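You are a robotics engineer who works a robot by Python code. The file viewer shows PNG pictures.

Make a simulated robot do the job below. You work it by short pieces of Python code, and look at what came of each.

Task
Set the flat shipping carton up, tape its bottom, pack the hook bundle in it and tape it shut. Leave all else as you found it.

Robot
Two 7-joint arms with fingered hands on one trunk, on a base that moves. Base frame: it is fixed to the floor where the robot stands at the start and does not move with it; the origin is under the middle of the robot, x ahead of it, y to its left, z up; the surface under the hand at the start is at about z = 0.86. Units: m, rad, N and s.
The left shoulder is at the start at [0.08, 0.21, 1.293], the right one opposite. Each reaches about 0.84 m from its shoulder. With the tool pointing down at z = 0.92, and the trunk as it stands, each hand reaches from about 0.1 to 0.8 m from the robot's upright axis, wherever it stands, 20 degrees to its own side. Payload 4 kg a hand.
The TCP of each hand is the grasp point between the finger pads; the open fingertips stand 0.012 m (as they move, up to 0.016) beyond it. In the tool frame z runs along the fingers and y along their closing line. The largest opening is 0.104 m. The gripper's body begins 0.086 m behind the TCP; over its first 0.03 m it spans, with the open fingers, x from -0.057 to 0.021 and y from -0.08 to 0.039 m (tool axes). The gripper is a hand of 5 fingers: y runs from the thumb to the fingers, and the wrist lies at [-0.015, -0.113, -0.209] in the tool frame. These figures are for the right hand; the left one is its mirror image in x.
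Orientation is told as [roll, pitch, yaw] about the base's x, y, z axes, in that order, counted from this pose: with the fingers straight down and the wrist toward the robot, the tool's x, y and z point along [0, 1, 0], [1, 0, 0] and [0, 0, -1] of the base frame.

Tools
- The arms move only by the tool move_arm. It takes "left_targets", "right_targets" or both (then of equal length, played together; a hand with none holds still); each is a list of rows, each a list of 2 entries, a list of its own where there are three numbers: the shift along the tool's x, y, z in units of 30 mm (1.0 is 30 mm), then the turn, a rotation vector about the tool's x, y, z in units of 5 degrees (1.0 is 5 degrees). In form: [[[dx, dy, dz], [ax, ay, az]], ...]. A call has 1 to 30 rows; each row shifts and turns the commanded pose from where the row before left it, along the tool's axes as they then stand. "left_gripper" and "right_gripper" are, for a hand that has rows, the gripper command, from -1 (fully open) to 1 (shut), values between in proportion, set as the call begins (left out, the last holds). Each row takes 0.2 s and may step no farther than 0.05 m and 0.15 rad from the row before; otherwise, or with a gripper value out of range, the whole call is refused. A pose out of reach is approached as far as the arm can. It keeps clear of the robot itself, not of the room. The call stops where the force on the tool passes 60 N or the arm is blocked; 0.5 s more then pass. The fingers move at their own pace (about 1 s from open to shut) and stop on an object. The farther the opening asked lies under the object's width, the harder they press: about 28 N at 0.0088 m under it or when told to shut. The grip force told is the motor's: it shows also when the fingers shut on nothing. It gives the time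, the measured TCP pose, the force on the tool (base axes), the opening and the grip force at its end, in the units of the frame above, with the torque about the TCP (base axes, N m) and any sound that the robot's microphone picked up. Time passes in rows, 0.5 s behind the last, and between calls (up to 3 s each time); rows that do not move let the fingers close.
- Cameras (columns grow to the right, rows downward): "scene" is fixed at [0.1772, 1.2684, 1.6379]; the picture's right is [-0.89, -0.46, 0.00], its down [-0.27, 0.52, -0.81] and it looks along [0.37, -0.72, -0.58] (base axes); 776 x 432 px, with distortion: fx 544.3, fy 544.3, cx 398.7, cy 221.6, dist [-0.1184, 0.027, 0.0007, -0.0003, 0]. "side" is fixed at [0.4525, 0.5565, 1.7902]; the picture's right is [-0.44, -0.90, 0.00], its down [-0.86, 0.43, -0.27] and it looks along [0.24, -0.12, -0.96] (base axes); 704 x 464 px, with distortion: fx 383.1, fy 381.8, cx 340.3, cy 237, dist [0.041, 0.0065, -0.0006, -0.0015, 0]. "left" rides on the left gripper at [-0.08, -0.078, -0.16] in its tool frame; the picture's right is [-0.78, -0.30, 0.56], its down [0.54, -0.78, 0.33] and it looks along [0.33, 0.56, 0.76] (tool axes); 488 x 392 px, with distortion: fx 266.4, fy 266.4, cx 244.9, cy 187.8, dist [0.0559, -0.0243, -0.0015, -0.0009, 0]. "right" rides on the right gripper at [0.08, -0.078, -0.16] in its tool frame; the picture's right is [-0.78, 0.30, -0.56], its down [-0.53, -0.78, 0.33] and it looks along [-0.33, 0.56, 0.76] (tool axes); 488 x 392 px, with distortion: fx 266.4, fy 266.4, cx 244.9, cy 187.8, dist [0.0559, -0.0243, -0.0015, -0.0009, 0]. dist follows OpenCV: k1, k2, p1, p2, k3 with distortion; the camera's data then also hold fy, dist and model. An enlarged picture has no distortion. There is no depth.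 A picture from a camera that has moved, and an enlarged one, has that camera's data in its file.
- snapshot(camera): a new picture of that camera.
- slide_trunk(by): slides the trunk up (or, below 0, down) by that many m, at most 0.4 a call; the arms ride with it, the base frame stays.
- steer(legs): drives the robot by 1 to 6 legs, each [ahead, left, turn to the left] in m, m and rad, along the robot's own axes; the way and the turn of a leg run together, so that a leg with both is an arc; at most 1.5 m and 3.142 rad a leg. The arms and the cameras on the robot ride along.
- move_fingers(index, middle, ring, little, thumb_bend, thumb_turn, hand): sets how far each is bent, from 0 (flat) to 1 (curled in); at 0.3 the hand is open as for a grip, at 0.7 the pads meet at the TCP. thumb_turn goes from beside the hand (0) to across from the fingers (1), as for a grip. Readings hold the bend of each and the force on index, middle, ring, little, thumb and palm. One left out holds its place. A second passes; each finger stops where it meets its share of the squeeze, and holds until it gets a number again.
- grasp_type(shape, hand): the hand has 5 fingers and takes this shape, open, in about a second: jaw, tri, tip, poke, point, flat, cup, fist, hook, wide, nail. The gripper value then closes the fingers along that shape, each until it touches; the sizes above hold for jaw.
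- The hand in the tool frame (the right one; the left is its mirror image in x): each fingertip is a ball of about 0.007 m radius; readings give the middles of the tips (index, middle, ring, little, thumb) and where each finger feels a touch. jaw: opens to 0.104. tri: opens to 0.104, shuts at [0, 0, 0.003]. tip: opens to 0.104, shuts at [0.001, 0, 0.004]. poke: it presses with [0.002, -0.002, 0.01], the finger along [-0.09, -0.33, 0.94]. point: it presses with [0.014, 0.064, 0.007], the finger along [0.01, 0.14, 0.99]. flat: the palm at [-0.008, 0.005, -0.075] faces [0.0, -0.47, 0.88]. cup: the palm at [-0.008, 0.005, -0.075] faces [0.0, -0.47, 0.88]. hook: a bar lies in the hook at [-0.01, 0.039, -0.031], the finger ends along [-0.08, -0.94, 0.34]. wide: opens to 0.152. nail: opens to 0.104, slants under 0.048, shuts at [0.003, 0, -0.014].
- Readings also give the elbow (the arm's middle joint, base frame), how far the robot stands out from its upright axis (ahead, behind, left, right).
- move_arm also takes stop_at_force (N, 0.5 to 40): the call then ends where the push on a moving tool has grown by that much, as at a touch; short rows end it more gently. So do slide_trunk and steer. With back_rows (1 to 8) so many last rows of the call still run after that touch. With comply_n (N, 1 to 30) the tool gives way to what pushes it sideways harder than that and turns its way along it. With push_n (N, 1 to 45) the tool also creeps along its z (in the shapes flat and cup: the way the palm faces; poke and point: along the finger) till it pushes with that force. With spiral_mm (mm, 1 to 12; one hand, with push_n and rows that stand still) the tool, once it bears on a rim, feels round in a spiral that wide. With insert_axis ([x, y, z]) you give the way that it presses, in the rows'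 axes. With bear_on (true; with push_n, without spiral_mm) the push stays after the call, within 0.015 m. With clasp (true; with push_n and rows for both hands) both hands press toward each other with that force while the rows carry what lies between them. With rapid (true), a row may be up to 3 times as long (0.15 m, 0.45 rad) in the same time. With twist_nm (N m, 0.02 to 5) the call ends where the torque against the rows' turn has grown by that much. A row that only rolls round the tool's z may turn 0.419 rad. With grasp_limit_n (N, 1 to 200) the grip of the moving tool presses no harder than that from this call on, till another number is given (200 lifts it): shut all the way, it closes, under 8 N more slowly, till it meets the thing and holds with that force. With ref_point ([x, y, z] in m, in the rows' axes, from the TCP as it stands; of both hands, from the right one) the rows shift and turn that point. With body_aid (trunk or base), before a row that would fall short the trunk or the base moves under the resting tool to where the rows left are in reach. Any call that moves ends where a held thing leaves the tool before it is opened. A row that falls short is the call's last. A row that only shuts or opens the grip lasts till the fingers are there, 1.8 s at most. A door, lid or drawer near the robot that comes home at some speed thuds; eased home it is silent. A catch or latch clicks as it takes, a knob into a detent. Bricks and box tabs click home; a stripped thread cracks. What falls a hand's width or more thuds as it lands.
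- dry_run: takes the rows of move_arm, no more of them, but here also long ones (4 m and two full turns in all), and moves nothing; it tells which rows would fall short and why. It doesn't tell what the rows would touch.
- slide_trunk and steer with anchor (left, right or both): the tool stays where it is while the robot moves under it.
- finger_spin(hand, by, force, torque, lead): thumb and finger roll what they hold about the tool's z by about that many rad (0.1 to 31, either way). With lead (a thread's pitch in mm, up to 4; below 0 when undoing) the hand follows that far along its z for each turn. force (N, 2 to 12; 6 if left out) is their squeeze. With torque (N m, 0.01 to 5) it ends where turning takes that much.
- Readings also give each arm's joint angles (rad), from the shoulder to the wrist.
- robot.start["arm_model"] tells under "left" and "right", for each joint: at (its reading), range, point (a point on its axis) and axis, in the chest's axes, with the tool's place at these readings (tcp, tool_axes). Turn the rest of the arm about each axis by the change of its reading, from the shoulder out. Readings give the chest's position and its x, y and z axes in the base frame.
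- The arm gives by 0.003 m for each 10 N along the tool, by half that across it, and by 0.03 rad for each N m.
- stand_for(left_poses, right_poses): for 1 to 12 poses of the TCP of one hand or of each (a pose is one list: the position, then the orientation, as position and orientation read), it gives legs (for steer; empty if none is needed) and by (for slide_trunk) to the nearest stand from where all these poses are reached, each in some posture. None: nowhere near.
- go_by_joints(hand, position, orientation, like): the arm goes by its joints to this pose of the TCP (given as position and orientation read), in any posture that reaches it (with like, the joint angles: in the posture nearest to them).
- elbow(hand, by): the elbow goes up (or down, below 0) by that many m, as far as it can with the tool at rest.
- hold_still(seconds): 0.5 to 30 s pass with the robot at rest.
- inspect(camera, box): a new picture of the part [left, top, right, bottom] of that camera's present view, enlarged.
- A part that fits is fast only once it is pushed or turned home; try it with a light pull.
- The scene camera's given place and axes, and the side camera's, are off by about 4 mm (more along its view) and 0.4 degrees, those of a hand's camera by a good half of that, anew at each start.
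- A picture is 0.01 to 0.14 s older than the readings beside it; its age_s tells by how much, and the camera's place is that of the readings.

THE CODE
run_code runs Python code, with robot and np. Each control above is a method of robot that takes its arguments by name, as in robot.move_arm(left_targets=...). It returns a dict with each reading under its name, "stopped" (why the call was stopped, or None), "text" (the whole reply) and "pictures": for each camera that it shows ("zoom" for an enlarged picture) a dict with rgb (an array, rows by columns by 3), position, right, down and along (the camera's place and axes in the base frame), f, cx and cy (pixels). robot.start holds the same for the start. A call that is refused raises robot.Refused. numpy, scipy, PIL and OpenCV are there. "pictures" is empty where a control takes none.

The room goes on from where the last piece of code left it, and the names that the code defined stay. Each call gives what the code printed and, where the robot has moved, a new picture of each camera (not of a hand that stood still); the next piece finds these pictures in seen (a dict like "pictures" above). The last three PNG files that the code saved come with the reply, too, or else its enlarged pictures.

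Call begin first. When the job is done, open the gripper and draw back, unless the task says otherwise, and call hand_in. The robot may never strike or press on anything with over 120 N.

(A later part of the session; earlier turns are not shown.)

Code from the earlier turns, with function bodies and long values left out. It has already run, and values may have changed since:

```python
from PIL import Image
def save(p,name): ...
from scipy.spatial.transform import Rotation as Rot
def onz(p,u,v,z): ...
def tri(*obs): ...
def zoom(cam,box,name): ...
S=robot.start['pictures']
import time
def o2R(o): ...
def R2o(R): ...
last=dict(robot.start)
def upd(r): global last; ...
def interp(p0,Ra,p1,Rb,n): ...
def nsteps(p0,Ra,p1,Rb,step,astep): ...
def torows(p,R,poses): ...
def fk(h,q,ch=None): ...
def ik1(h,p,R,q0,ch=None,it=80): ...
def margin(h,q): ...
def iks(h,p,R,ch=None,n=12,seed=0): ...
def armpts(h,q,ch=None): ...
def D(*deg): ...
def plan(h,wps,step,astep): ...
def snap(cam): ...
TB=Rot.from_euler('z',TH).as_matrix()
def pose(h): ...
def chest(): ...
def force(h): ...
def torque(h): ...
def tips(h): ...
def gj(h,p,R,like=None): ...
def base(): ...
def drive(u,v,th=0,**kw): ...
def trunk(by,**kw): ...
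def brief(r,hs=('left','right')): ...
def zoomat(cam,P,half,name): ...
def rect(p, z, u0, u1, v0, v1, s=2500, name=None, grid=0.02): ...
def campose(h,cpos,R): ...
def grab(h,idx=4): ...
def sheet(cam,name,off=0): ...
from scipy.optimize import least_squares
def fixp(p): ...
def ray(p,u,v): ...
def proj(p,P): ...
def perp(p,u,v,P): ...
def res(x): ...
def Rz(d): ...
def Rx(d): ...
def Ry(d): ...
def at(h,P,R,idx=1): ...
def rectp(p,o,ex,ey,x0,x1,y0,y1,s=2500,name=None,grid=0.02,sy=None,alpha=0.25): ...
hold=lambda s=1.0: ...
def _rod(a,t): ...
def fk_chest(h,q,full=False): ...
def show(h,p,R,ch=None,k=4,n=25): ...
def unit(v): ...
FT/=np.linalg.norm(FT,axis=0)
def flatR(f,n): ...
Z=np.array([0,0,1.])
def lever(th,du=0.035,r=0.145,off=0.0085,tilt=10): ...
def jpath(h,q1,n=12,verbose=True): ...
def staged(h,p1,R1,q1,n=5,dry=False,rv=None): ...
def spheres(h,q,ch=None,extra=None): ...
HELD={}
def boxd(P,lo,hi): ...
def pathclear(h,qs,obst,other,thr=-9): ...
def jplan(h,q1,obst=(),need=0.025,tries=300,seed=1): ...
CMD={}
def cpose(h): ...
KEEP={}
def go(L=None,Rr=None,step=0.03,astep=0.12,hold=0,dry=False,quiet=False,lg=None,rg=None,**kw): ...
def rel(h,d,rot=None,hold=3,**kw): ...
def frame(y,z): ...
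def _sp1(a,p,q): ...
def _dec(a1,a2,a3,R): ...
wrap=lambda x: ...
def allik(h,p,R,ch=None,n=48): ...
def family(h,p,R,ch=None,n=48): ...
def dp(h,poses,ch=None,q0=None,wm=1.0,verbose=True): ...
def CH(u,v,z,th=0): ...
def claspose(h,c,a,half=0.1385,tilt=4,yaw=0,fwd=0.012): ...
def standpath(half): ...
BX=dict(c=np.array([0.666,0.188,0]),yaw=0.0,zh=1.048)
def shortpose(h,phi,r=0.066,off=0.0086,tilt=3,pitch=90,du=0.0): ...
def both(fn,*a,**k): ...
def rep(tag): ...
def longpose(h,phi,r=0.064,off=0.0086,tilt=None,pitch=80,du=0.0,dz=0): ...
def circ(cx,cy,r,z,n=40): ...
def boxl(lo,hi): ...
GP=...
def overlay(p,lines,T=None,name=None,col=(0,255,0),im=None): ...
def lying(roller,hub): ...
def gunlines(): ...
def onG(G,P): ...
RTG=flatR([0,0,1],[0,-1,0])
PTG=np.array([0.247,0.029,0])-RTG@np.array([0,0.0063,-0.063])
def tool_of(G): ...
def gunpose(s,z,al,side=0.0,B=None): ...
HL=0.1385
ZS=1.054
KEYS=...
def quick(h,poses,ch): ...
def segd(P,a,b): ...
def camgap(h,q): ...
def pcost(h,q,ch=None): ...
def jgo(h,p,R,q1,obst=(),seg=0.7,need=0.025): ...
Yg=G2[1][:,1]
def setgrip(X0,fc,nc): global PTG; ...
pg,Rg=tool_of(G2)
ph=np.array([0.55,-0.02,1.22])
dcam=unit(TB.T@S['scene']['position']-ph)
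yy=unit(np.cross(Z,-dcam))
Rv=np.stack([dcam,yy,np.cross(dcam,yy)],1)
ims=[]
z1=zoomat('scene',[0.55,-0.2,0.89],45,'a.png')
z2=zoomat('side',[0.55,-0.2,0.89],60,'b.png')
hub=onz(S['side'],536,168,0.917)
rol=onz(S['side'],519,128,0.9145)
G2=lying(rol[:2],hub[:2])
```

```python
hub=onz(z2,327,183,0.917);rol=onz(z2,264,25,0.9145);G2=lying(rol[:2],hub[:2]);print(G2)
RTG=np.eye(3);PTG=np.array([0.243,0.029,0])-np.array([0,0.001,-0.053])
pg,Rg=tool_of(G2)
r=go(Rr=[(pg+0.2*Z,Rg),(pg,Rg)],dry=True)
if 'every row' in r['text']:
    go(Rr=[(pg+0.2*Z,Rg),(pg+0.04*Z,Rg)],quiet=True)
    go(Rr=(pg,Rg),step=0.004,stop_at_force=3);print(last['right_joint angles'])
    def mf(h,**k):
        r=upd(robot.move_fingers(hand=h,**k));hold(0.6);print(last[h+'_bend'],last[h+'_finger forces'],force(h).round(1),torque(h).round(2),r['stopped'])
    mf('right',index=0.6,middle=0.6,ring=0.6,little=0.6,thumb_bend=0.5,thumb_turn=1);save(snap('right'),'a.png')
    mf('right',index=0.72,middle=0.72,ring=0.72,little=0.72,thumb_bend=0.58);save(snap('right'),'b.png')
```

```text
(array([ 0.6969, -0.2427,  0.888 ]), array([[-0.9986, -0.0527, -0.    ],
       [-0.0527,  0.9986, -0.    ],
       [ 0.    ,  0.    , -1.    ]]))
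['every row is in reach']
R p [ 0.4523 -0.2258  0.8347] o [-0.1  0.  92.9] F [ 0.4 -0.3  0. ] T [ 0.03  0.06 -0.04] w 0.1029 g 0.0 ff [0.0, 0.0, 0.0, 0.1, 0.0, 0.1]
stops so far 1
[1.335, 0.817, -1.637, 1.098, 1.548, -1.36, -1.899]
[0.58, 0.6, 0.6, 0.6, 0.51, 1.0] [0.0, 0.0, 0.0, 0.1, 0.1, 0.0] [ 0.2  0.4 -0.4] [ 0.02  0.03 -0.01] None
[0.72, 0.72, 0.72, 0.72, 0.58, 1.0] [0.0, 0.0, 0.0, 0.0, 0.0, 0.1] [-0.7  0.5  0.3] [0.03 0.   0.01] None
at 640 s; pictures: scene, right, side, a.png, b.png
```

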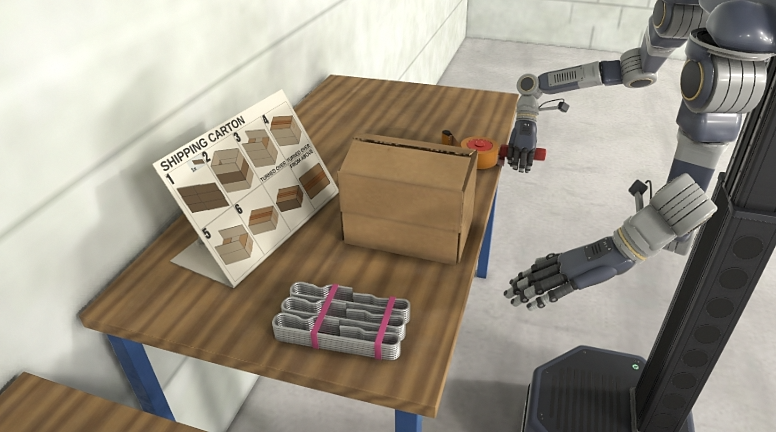

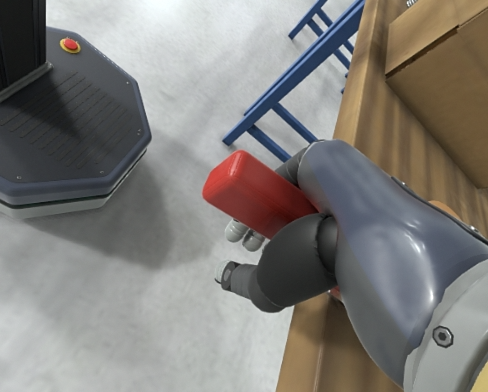

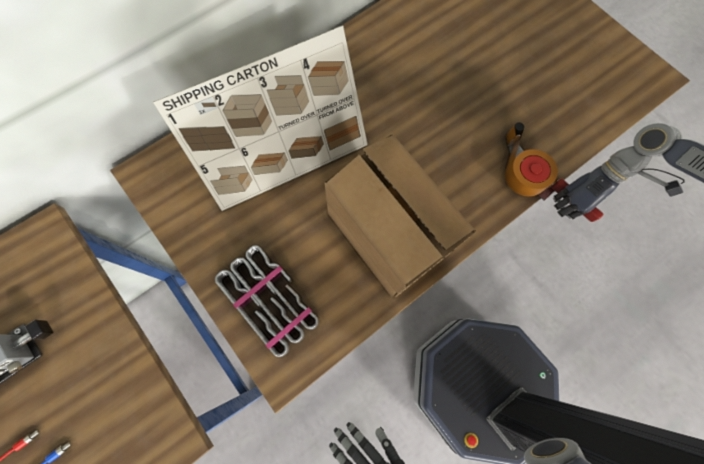

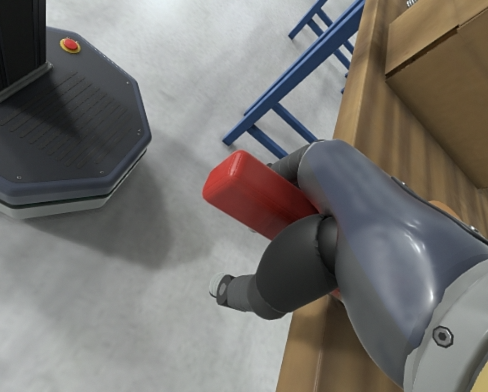

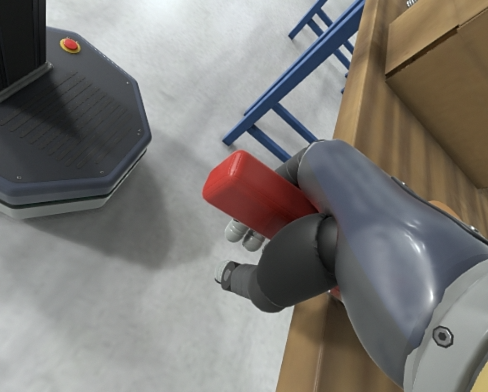

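```python
mf('right',index=1,middle=1,ring=1,little=1);save(snap('right'),'a.png');print(last['right_fingertips'])
mf('right',thumb_bend=1.0);print(last['right_fingertips'],last['right_grasp_force'])
z1=zoomat('scene',[0.55,-0.2,0.89],45,'b.png');z2=zoomat('side',[0.55,-0.2,0.89],60,'c.png')
overlay(z1,gunlines(),G2,'b.png');overlay(z2,gunlines(),G2,'c.png');
```

```text
[0.81, 0.87, 0.87, 0.82, 0.59, 1.0] [0.0, 0.0, 0.0, 4.1, 1.9, 0.0] [0.  0.2 0.9] [0.01 0.1  0.11] None
[[0.0035, -0.0135, -0.0148], [-0.0104, -0.0209, -0.0283], [-0.0231, -0.0245, -0.0339], [-0.0345, -0.0156, -0.0272], [-0.0018, -0.0286, 0.0047]]
[0.81, 0.92, 0.91, 0.84, 0.37, 1.0] [0.0, 3.8, 8.0, 5.8, 7.6, 10.4] [-0.  -0.6  0.1] [-0.01  0.3   0.03] None
[[0.0059, -0.0097, -0.0185], [-0.0102, -0.0174, -0.0422], [-0.0229, -0.0215, -0.0463], [-0.033, -0.0185, -0.0324], [0.0061, -0.0143, 0.0049]] 18.1
at 643 s; pictures: scene, side, a.png, b.png, c.png
```

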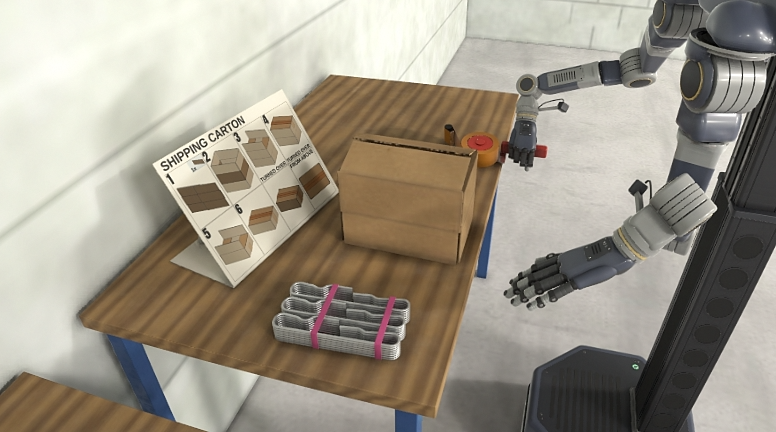

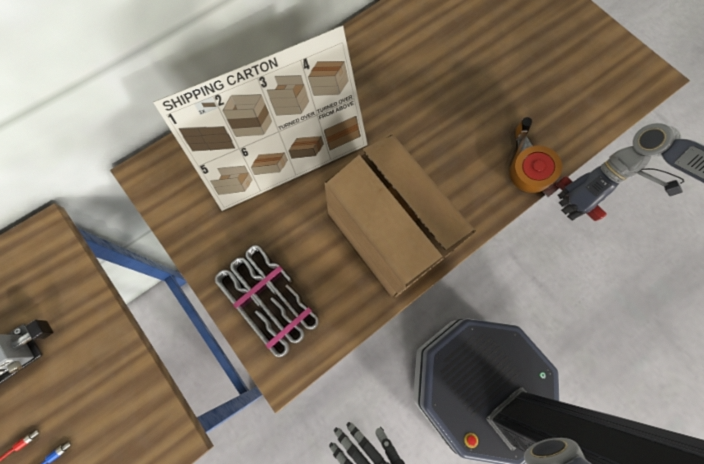

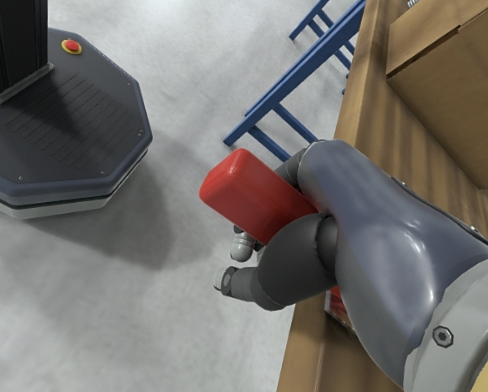

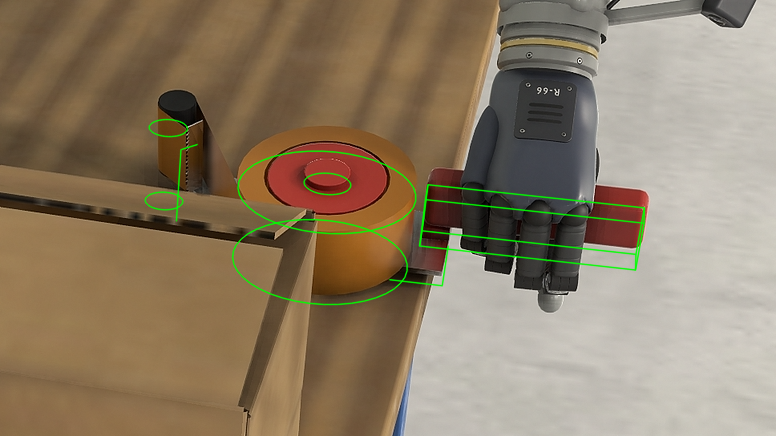

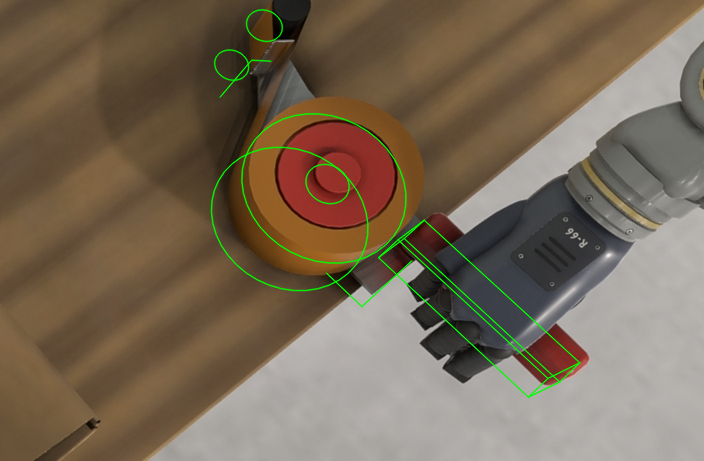

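```python
mf('right',middle=1,ring=1,little=1)
KEEP['right']=True;CMD['right']=pose('right')
rel('right',[0.05,0,0.12],step=0.015)
def gun_now():
    p,R=pose('right'); Rg=R@RTG.T; return p-Rg@PTG,Rg
G=gun_now();c=onG(G,[0.12,0.03,0])
ga=zoomat('scene',c,42,'a.png');gb=zoomat('side',c,62,'b.png');T_a=pose('right')
```

```text
[0.82, 0.92, 0.91, 0.84, 0.37, 1.0] [0.1, 9.3, 12.3, 2.0, 9.6, 17.0] [-0.  -0.5 -0.3] [-0.01  0.25 -0.08] None
R p [ 0.5013 -0.2258  0.9552] o [ 0.3 -0.2 92.8] F [ 0.8  0.1 -3.8] T [-0.07  0.48 -0.01] w 0.0126 g 27.6 ff [0.0, 8.9, 11.6, 6.0, 12.1, 16.2]
stops so far 1
at 647 s; pictures: scene, right, side, a.png, b.png
```

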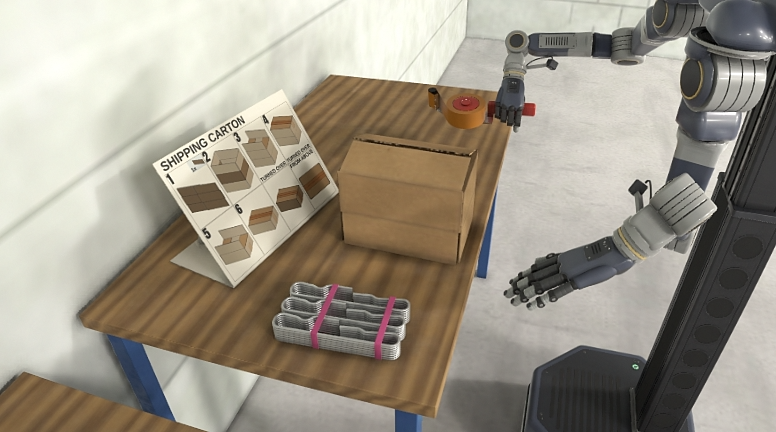

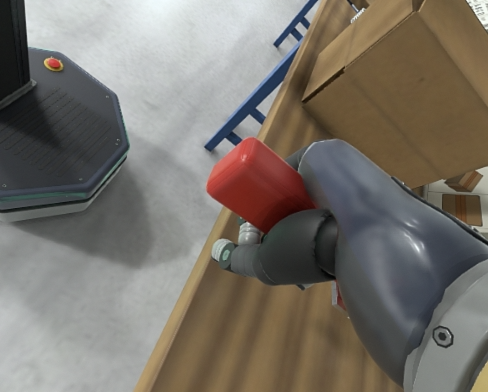

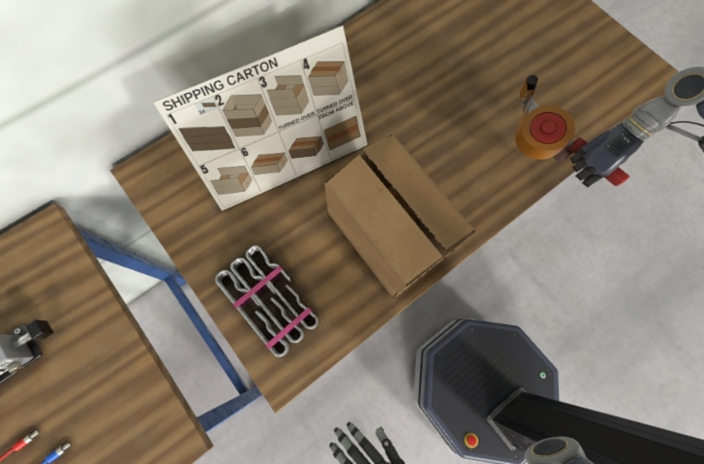

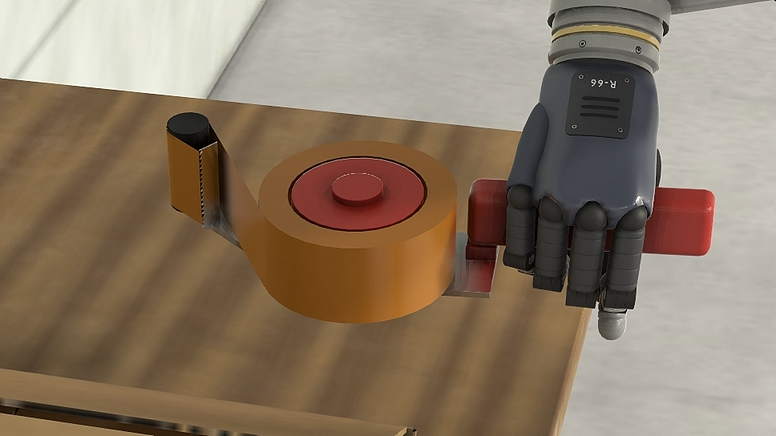

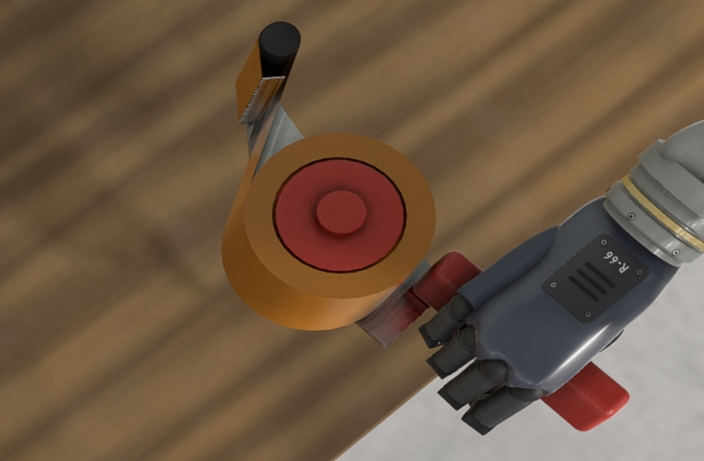

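```python
GP.update(blade2=np.array([0.012,0.025,0.025]),roller2=np.array([0,0,0.026]))
def fitgun(obs,G=None):
    G=G or gun_now(); c0=np.array([0.15,0.03,0])
    def mk(x):
        R=Rot.from_rotvec(x[3:]).as_matrix()@G[1]; return onG(G,c0)+x[:3]-R@c0,R
    def rs(x):
        T=mk(x); return np.r_[np.concatenate([perp(p,u,v,onG(T,GP[k] if isinstance(k,str) else k)) for p,k,u,v in obs])/0.001,x[:3]/0.02,x[3:]/0.2]
    s=least_squares(rs,np.zeros(6),x_scale=0.01); print('rms mm',np.sqrt((s.fun[:-6]**2).sum()/len(obs)).round(2),'shift',s.x[:3],'rot deg',np.degrees(s.x[3:]).round(1)); return mk(s.x)
def setgun(G,T=None):
    global RTG,PTG
    p,R=T or pose('right'); RTG=G[1].T@R; PTG=G[1].T@(p-G[0]); print('PTG',PTG,'rot',np.degrees(Rot.from_matrix(RTG).as_rotvec()).round(1))
G=fitgun([(ga,'roller',188,123),(gb,'roller',280,39),(ga,'hub',358,186),(gb,'hub',342,212),(ga,'blade',199,150),(gb,'blade',263,78),(ga,'blade2',203,226),(gb,'blade2',239,122),(ga,'plate',490,294),(gb,'plate',385,346)])
setgun(G,T_a);overlay(ga,gunlines(),G,'a.png');overlay(gb,gunlines(),G,'b.png')
t0=time.time();out=[]
for yaw in(-1.3,-25):
  B=dict(BX,yaw=yaw);ps=[tool_of(gunpose(*k,B=B)) for k in KEYS]
  for u in(0.05,0.15,0.25):
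    for v in(0.05,0.15,0.25):
      for th in(0,20):
        for z in(1.25,1.40,):
          out.append((float(round(quick('right',ps,CH(u,v,z,th)),1)),yaw,u,v,th,z))
for o in sorted(out)[:14]: print(o)
print([o for o in sorted(out) if o[1]>-5][:6])
```

```text
rms mm 0.64 shift [-0.0002 -0.0073  0.0069] rot deg [-9.1  1.2 -1.5]
PTG [0.2409 0.0424 0.0612] rot [-9.  -1.6 -1.6]
(4.7, -25, 0.05, 0.15, 20, 1.25)
(4.7, -25, 0.05, 0.25, 20, 1.4)
(4.7, -25, 0.15, 0.25, 20, 1.4)
(5.0, -1.3, 0.25, 0.15, 0, 1.4)
(5.3, -1.3, 0.25, 0.05, 20, 1.4)
(5.4, -1.3, 0.15, 0.05, 20, 1.4)
(5.5, -25, 0.15, 0.15, 20, 1.25)
(5.5, -1.3, 0.15, 0.15, 20, 1.4)
(5.6, -25, 0.15, 0.25, 0, 1.4)
(5.7, -25, 0.05, 0.15, 20, 1.4)
(5.9, -25, 0.25, 0.25, 0, 1.4)
(6.1, -25, 0.15, 0.25, 0, 1.25)
(6.3, -25, 0.25, 0.25, 20, 1.4)
(6.7, -1.3, 0.15, 0.05, 20, 1.25)
[(5.0, -1.3, 0.25, 0.15, 0, 1.4), (5.3, -1.3, 0.25, 0.05, 20, 1.4), (5.4, -1.3, 0.15, 0.05, 20, 1.4), (5.5, -1.3, 0.15, 0.15, 20, 1.4), (6.7, -1.3, 0.15, 0.05, 20, 1.25), (7.2, -1.3, 0.25, 0.05, 0, 1.4)]
at 647 s; pictures: a.png, b.png
```

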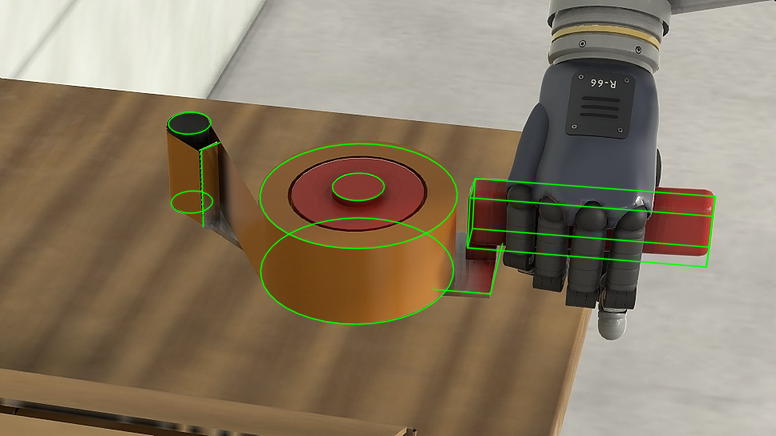

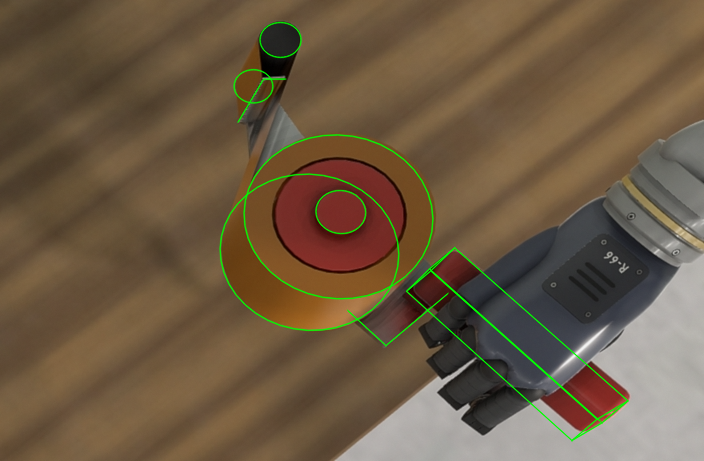

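```python
rel('right',[0,0,0.10],quiet=True,hold=0)
trunk(0.05);CMD.clear()
drive(0.19,0.16,0);CMD.clear()
G=gun_now();print(G[0])
W=[tool_of(gunpose(-0.10,1.22,10,side=-0.25)),tool_of(gunpose(-0.12,1.16,60,side=-0.2))]
r=go(Rr=W,dry=True)
r2=go(Rr=W+[tool_of(gunpose(-0.18,1.15,105))]+[tool_of(gunpose(*k)) for k in KEYS],dry=True)
dp('right',[tool_of(gunpose(*k)) for k in KEYS]);print(last['right_joint angles'])
```

```text
chest [0.08   0.0972 1.394 ] None
base [0.1924 0.1583 0.    ] None
[ 0.8611 -0.1906  1.1643]
['every row is in reach']
['right hand would fall short: row 8, 9, 10 (row 8: joint 3 at its end (1 is at the shoulder); short by 0.037 m and 0.07 rad; another posture of the arm reaches the last pose; with body_aid the robot looks for a place from which the rows are in reach)']
right total 11.6
   [ 0.06  0.9  -0.68  0.89  1.64 -0.33  0.47] m 0.85 elbow [ 0.5  -0.08  1.19]
   [ 0.07  0.97 -0.65  1.    1.27 -0.41  0.89] m 0.96 elbow [ 0.51 -0.08  1.21]
   [-0.06  0.42 -0.35  1.69  0.84 -0.47  0.83] m 0.88 elbow [ 0.38 -0.05  1.11]
   [-1.25 -0.28  0.48  2.05  0.    0.2   1.22] m 0.52 elbow [ 0.23 -0.14  1.11]
   [-1.01 -0.55 -0.14  1.94  0.07  0.82  0.58] m 0.60 elbow [ 0.18 -0.2   1.15]
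   [-1.2  -0.42 -0.09  1.42  0.03  1.32  0.36] m 0.67 elbow [ 0.22 -0.18  1.13]
   [-0.89 -0.45 -0.04  2.11  0.71  0.21  0.53] m 0.45 elbow [ 0.18 -0.17  1.13]
[1.246, 1.183, -1.375, 1.388, 1.801, -1.639, -1.484]
at 651 s; pictures: scene, right, left, side
```

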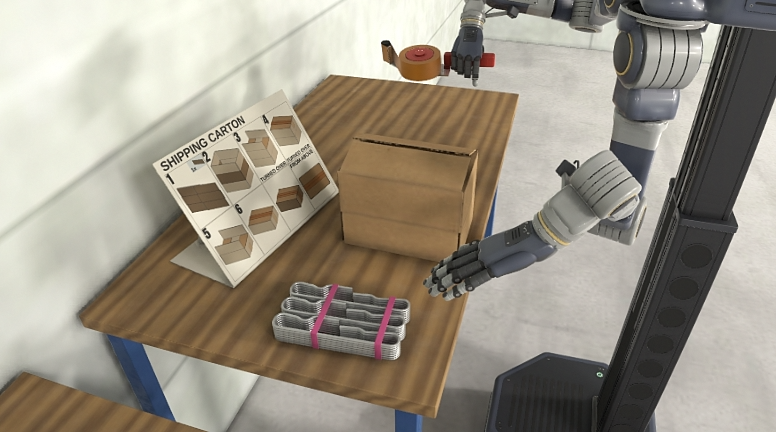

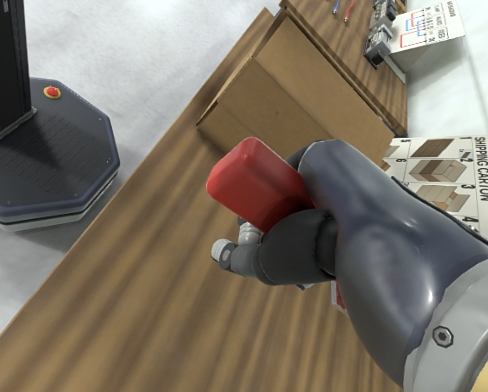

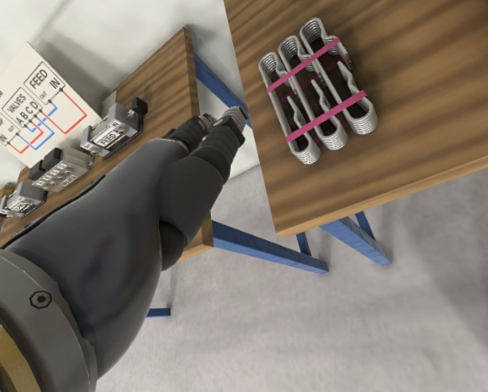

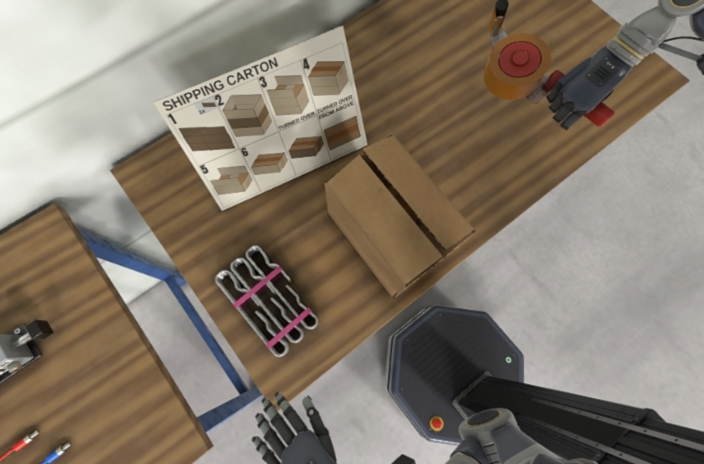

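```python
HELD['right']=[(RTG.T@(np.array(P)-PTG),r) for P,r in(([0,0,0],0.03),([0.106,0.0575,0],0.06),([0.28,0.03,0],0.025))]
go(Rr=W+[tool_of(gunpose(-0.19,1.13,105))],step=0.02,astep=0.08);print(last['right_joint angles'],TB.T@last['right_elbow'])
KEYS=[(-HL-0.012,ZS-0.05,110),(-HL-0.01,ZS+0.008,105),(-HL,ZS+0.012,70),(0.0,ZS+0.012,55),(HL,ZS+0.012,35),(HL+0.012,ZS-0.055,22),(HL+0.02,ZS-0.055,70)]
for k in range(2,8): 
    print(k,end=' ');go(Rr=[tool_of(gunpose(*x)) for x in KEYS[:k]],dry=True)
```

```text
R p [0.9883 0.2477 1.3537] o [ 86.2  12.1 -10.3] F [ 0.3  0.4 -4.6] T [ 0.27 -0.16  0.03] w 0.0185 g 22.6 ff [0.1, 9.7, 11.4, 0.1, 6.7, 16.8]
stops so far 1
[0.021, 1.501, -1.386, 0.436, 2.443, -0.403, 0.602] [ 0.5694 -0.0776  1.3737]
2 ['every row is in reach']
3 ['every row is in reach']
4 ['every row is in reach']
5 ['every row is in reach']
6 ['every row is in reach']
7 ['every row is in reach']
at 663 s; pictures: scene, right, side
```

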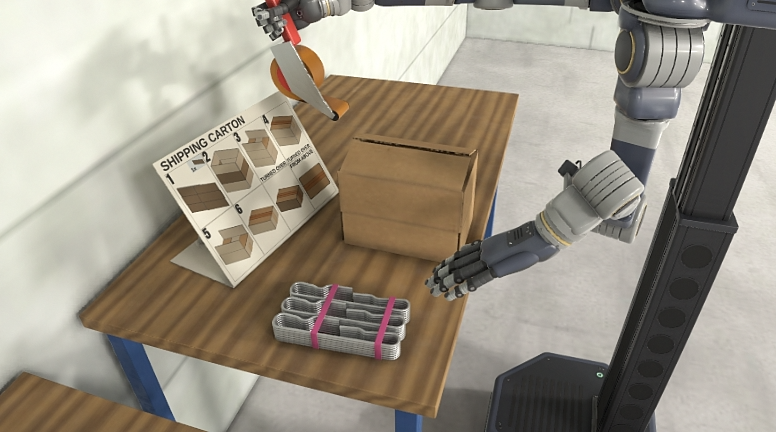

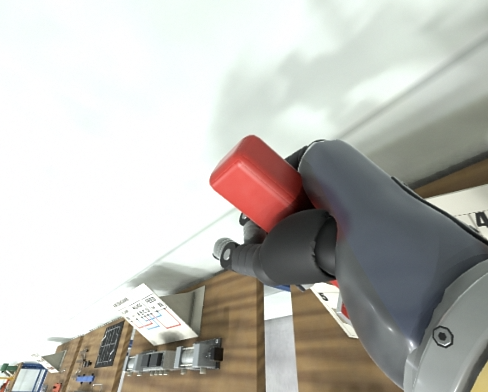

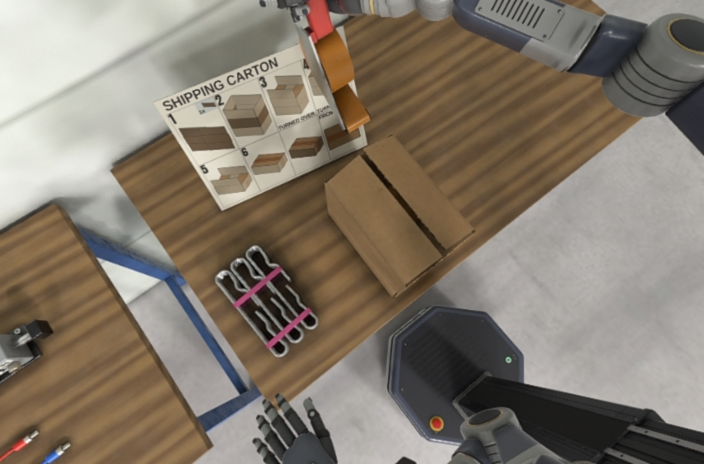

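```python
go(Rr=tool_of(gunpose(-0.12,1.14,80)),step=0.02,astep=0.08,hold=2)
G=gun_now();c=onG(G,[0.10,0.03,0])
ga=zoomat('scene',c,60,'a.png');gb=zoomat('side',c,75,'b.png');T_a=pose('right')
overlay(ga,gunlines(),G,'a.png');overlay(gb,gunlines(),G,'b.png');
```

```text
R p [0.8153 0.2502 1.3849] o [ 90.2 -11.4 -10.4] F [ 0.3 -0.2 -4.7] T [0.35 0.04 0.01] w 0.0185 g 22.5 ff [0.0, 9.6, 12.0, 0.0, 6.3, 17.5]
stops so far 1
at 666 s; pictures: scene, right, side, a.png, b.png
```

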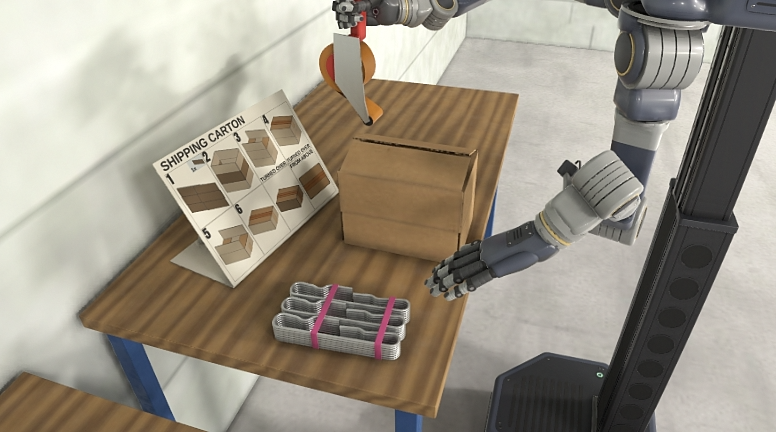

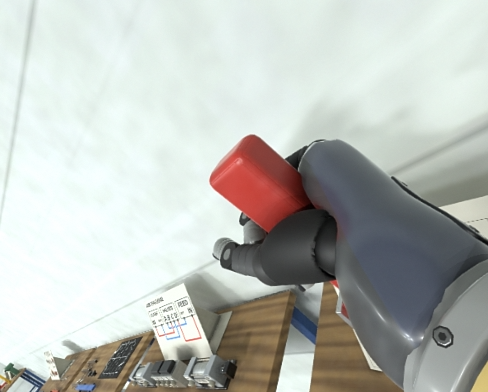

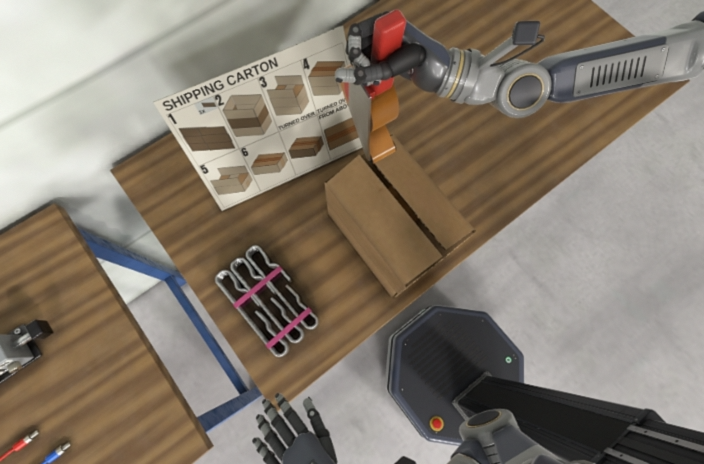

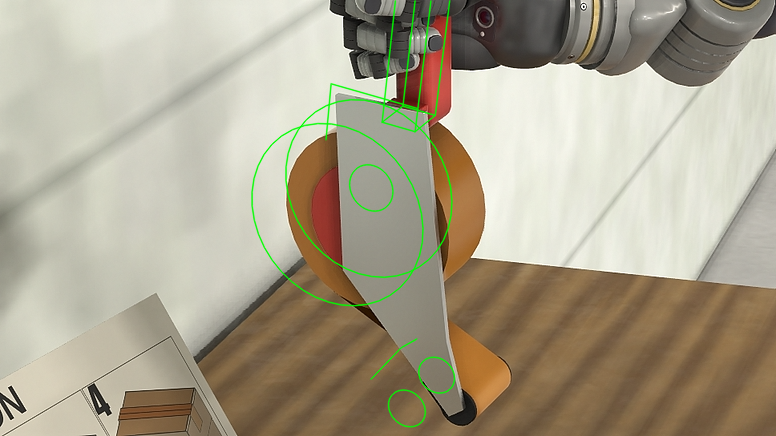

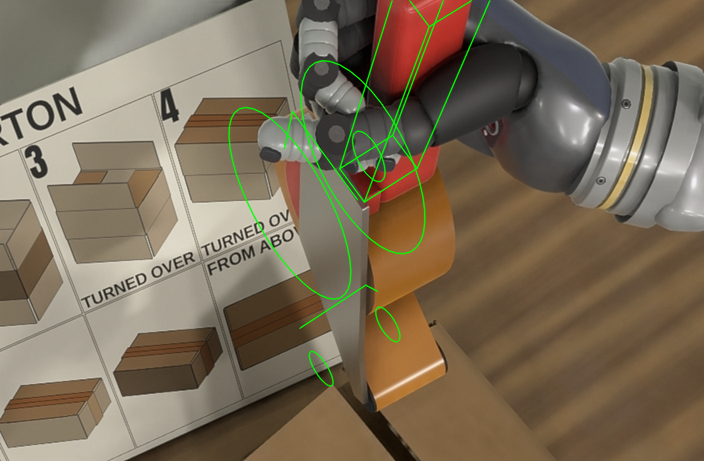

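```python
mf('right',little=1)
mf('right',thumb_bend=0.25)
mf('right',index=1,middle=1,ring=1,little=1)
mf('right',thumb_bend=1.0)
print(last['right_fingertips'],last['right_grasp_force'])
G=gun_now();c=onG(G,[0.10,0.03,0])
ga=zoomat('scene',c,64,'a.png');gb=zoomat('side',c,85,'b.png');T_a=pose('right');save(snap('right'),'c.png')
```

```text
[0.87, 0.92, 0.92, 0.9, 0.76, 1.0] [0.0, 7.2, 15.8, 15.9, 8.2, 29.3] [-0.1  0.1 -4.8] [0.28 0.03 0.  ] None
[0.95, 0.95, 0.93, 0.92, 0.07, 0.99] [10.8, 6.6, 8.1, 13.6, 0.0, 31.5] [ 0.4 -0.2 -4. ] [ 0.28  0.03 -0.03] None
[0.93, 0.94, 0.93, 0.91, 0.08, 0.99] [7.1, 6.4, 9.8, 11.6, 0.0, 31.3] [ 0.6  0.2 -3.9] [0.31 0.02 0.  ] None
[0.92, 0.93, 0.92, 0.9, 0.84, 0.96] [27.1, 8.1, 11.7, 11.2, 23.4, 57.2] [-0.1 -0.4 -2.6] [0.28 0.06 0.02] None
[[0.0049, -0.0073, -0.0461], [-0.0096, -0.0121, -0.047], [-0.0238, -0.0177, -0.0472], [-0.0341, -0.0167, -0.0477], [0.0057, 0.0153, -0.017]] 69.1
at 672 s; pictures: scene, side, a.png, b.png, c.png
```

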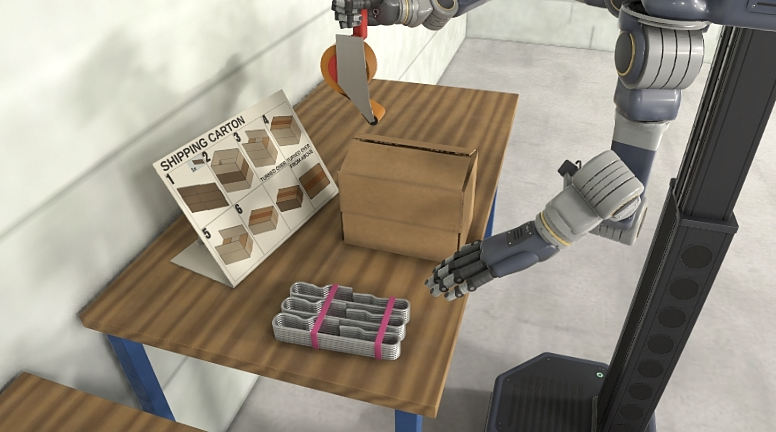

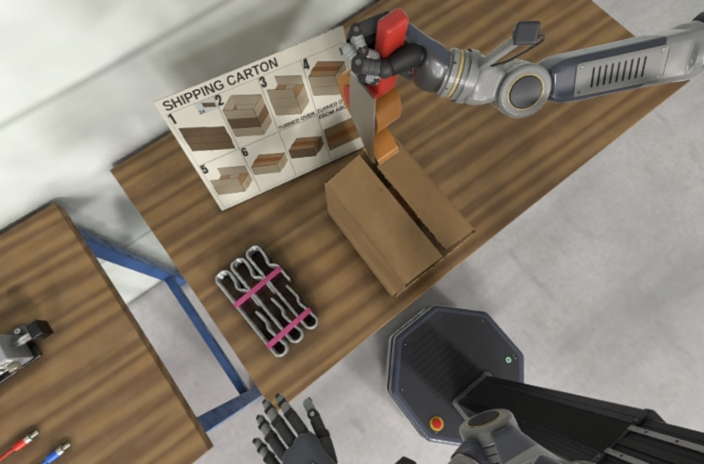

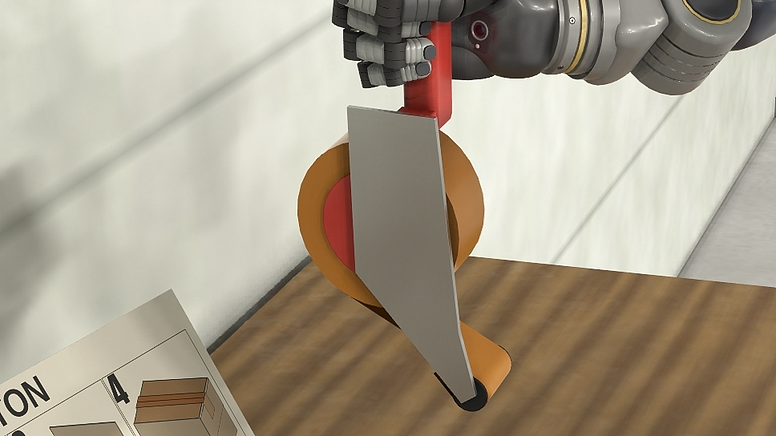

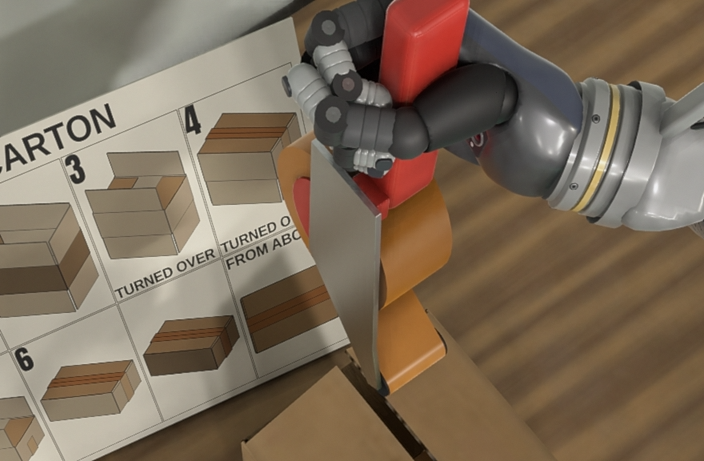

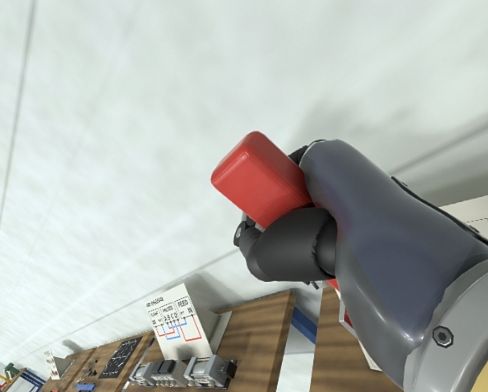

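```python
pa,e=tri((ga,348,107),(gb,312,139));pb,e2=tri((ga,436,118),(gb,378,217));pc,e3=tri((ga,470,394),(gb,383,388));print(pa,e,pb,e2,pc,e3,np.linalg.norm(pa-pb),np.linalg.norm(pa-pc),np.linalg.norm(pb-pc))
GP.update(plA=np.array([0.182,0.0675,0.029]),plB=np.array([0.182,0.0675-np.linalg.norm(pa-pb),0.029]))
G=fitgun([(ga,'plA',348,107),(gb,'plA',312,139),(ga,'plB',436,118),(gb,'plB',378,217),(ga,'roller2',470,394),(gb,'roller2',383,388)])
overlay(ga,gunlines(),G,'a.png');overlay(gb,gunlines(),G,'b.png');overlay(snap('right'),gunlines(),G,'c.png');
```

```text
[0.8436 0.2107 1.3222] [0.0005, 0.0005] [0.7868 0.2121 1.3207] [0.0004, 0.0004] [0.7713 0.2016 1.1409] [0.003, 0.003] 0.05686417708476746 0.1954197555612698 0.1807185003922722
rms mm 1.94 shift [-0.0135 -0.0076 -0.0016] rot deg [-2.7 11.2 -1.9]
at 672 s; pictures: a.png, b.png, c.png
```

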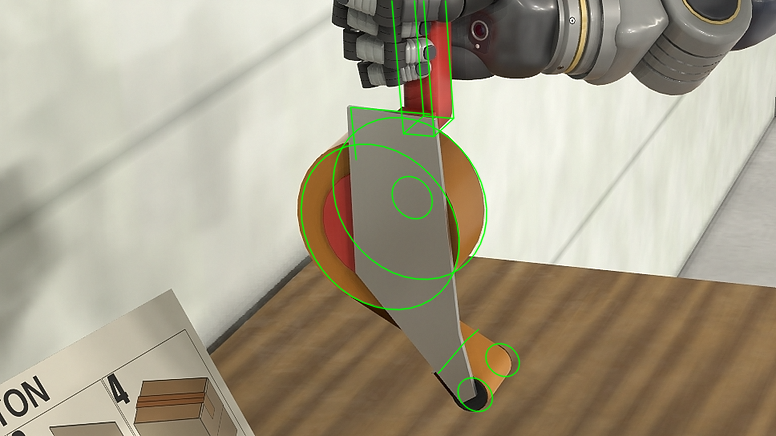

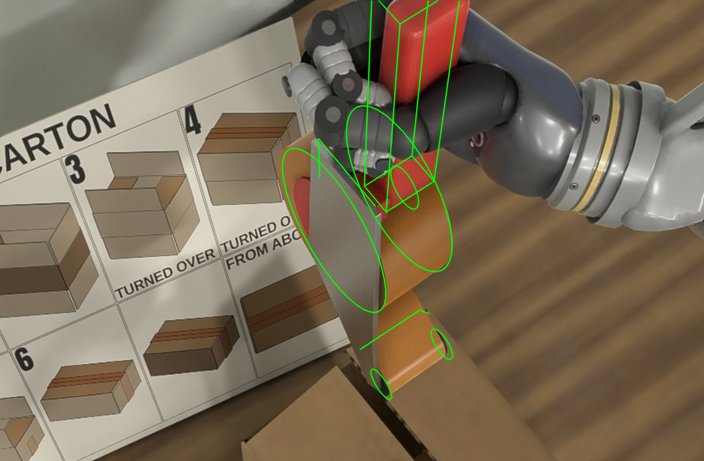

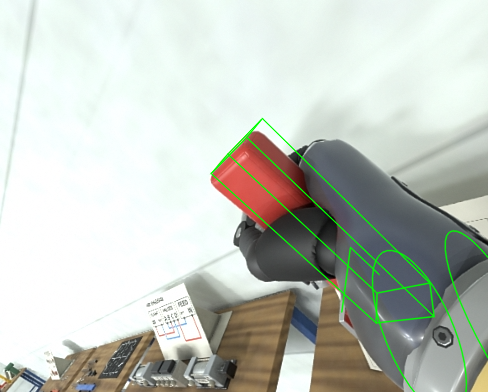

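```python
setgun(G,T_a)
HELD['right']=[(RTG.T@(np.array(P)-PTG),r) for P,r in(([0,0,0],0.03),([0.106,0.0575,0],0.06),([0.28,0.03,0],0.025))]
def redmask(p):
    a=np.asarray(p['rgb']).astype(float); m=(a[...,0]>1.9*a[...,1])&(a[...,0]>1.9*a[...,2])&(a[...,0]>50); m[240:]=0;m[:,:170]=0;m[:,320:]=0;m[:100]=0
    ys,xs=np.nonzero(m); return np.round([np.percentile(xs,0.5),np.percentile(ys,0.5),len(xs)],1)
print(redmask(snap('right')))
FT_=[]
for s,z,al in [(-0.165,ZS-0.03,108),(-HL,ZS+0.012,90),(-HL,ZS+0.012,65),(0.0,ZS+0.012,55),(HL,ZS+0.012,35),(HL+0.03,ZS-0.03,22),(HL+0.03,ZS-0.03,70),(0,ZS+0.03,80)]:
    r=go(Rr=tool_of(gunpose(s,z+0.085,al)),step=0.02,astep=0.08,quiet=True);hold(1.5)
    FT_.append((pose('right'),force('right'),torque('right')))
    print(al,r['stopped'],np.round(last['right_joint angles'],2),force('right'),torque('right'),redmask(snap('right')),(gun_now()[0]-gunpose(s,z+0.085,al)[0]))
    if r['stopped']: break
```

```text
PTG [0.2471 0.0359 0.0641] rot [ -7.8   2.5 -12.4]
[ 214.  136. 5304.]
108 None [ 0.03  1.28 -0.94  0.58  2.13 -0.36  0.42] [ 0.3534  0.2348 -3.5   ] [ 0.2764 -0.0965 -0.03  ] [ 214.  136. 5130.] [-0.0013  0.0013 -0.0006]
90 None [ 0.32  1.24 -1.23  1.2   1.92  0.    0.64] [ 0.2735 -0.6672 -4.5   ] [0.2236 0.0467 0.    ] [ 214.  135. 5301.] [-0.0016  0.0017  0.0006]
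65 None [ 0.04  0.62 -0.49  1.5   1.96 -0.34 -0.38] [-0.0387  0.3138 -4.    ] [0.3063 0.2545 0.    ] [ 214.  134. 5218.] [-0.0033  0.0021  0.0022]
55 None [ 0.06  0.08 -0.56  2.02  1.86 -0.38 -0.66] [-1.0585  0.3155 -3.6   ] [0.2692 0.3232 0.02  ] [ 215.  136. 4263.] [-0.0033 -0.0014  0.001 ]
35 None [ 0.   -0.71 -0.58  2.16  2.13 -1.01 -1.69] [ 0.7645 -0.2562 -4.6   ] [0.2988 0.4702 0.01  ] [ 214.  134. 4682.] [-0.0032 -0.001   0.0026]
22 None [-0.01 -0.77 -0.48  1.87  2.18 -1.43 -2.08] [-0.4316 -0.117  -4.4   ] [0.24   0.4821 0.02  ] [ 215.  133. 4215.] [-0.0029  0.0003  0.0002]
70 None [-0.25 -0.38 -0.54  2.33  1.27 -0.17 -0.25] [-0.3336 -0.1368 -3.7   ] [ 0.2533  0.1938 -0.01  ] [ 214.   143.8 4161. ] [-0.0037 -0.0008  0.0032]
80 None [ 0.15  0.56 -0.67  1.92  0.57 -0.45  1.21] [-0.1755  0.6475 -4.    ] [0.2708 0.129  0.03  ] [ 215.  135. 5252.] [-0.0002 -0.0009  0.0023]
at 704 s; pictures: scene, right, side
```

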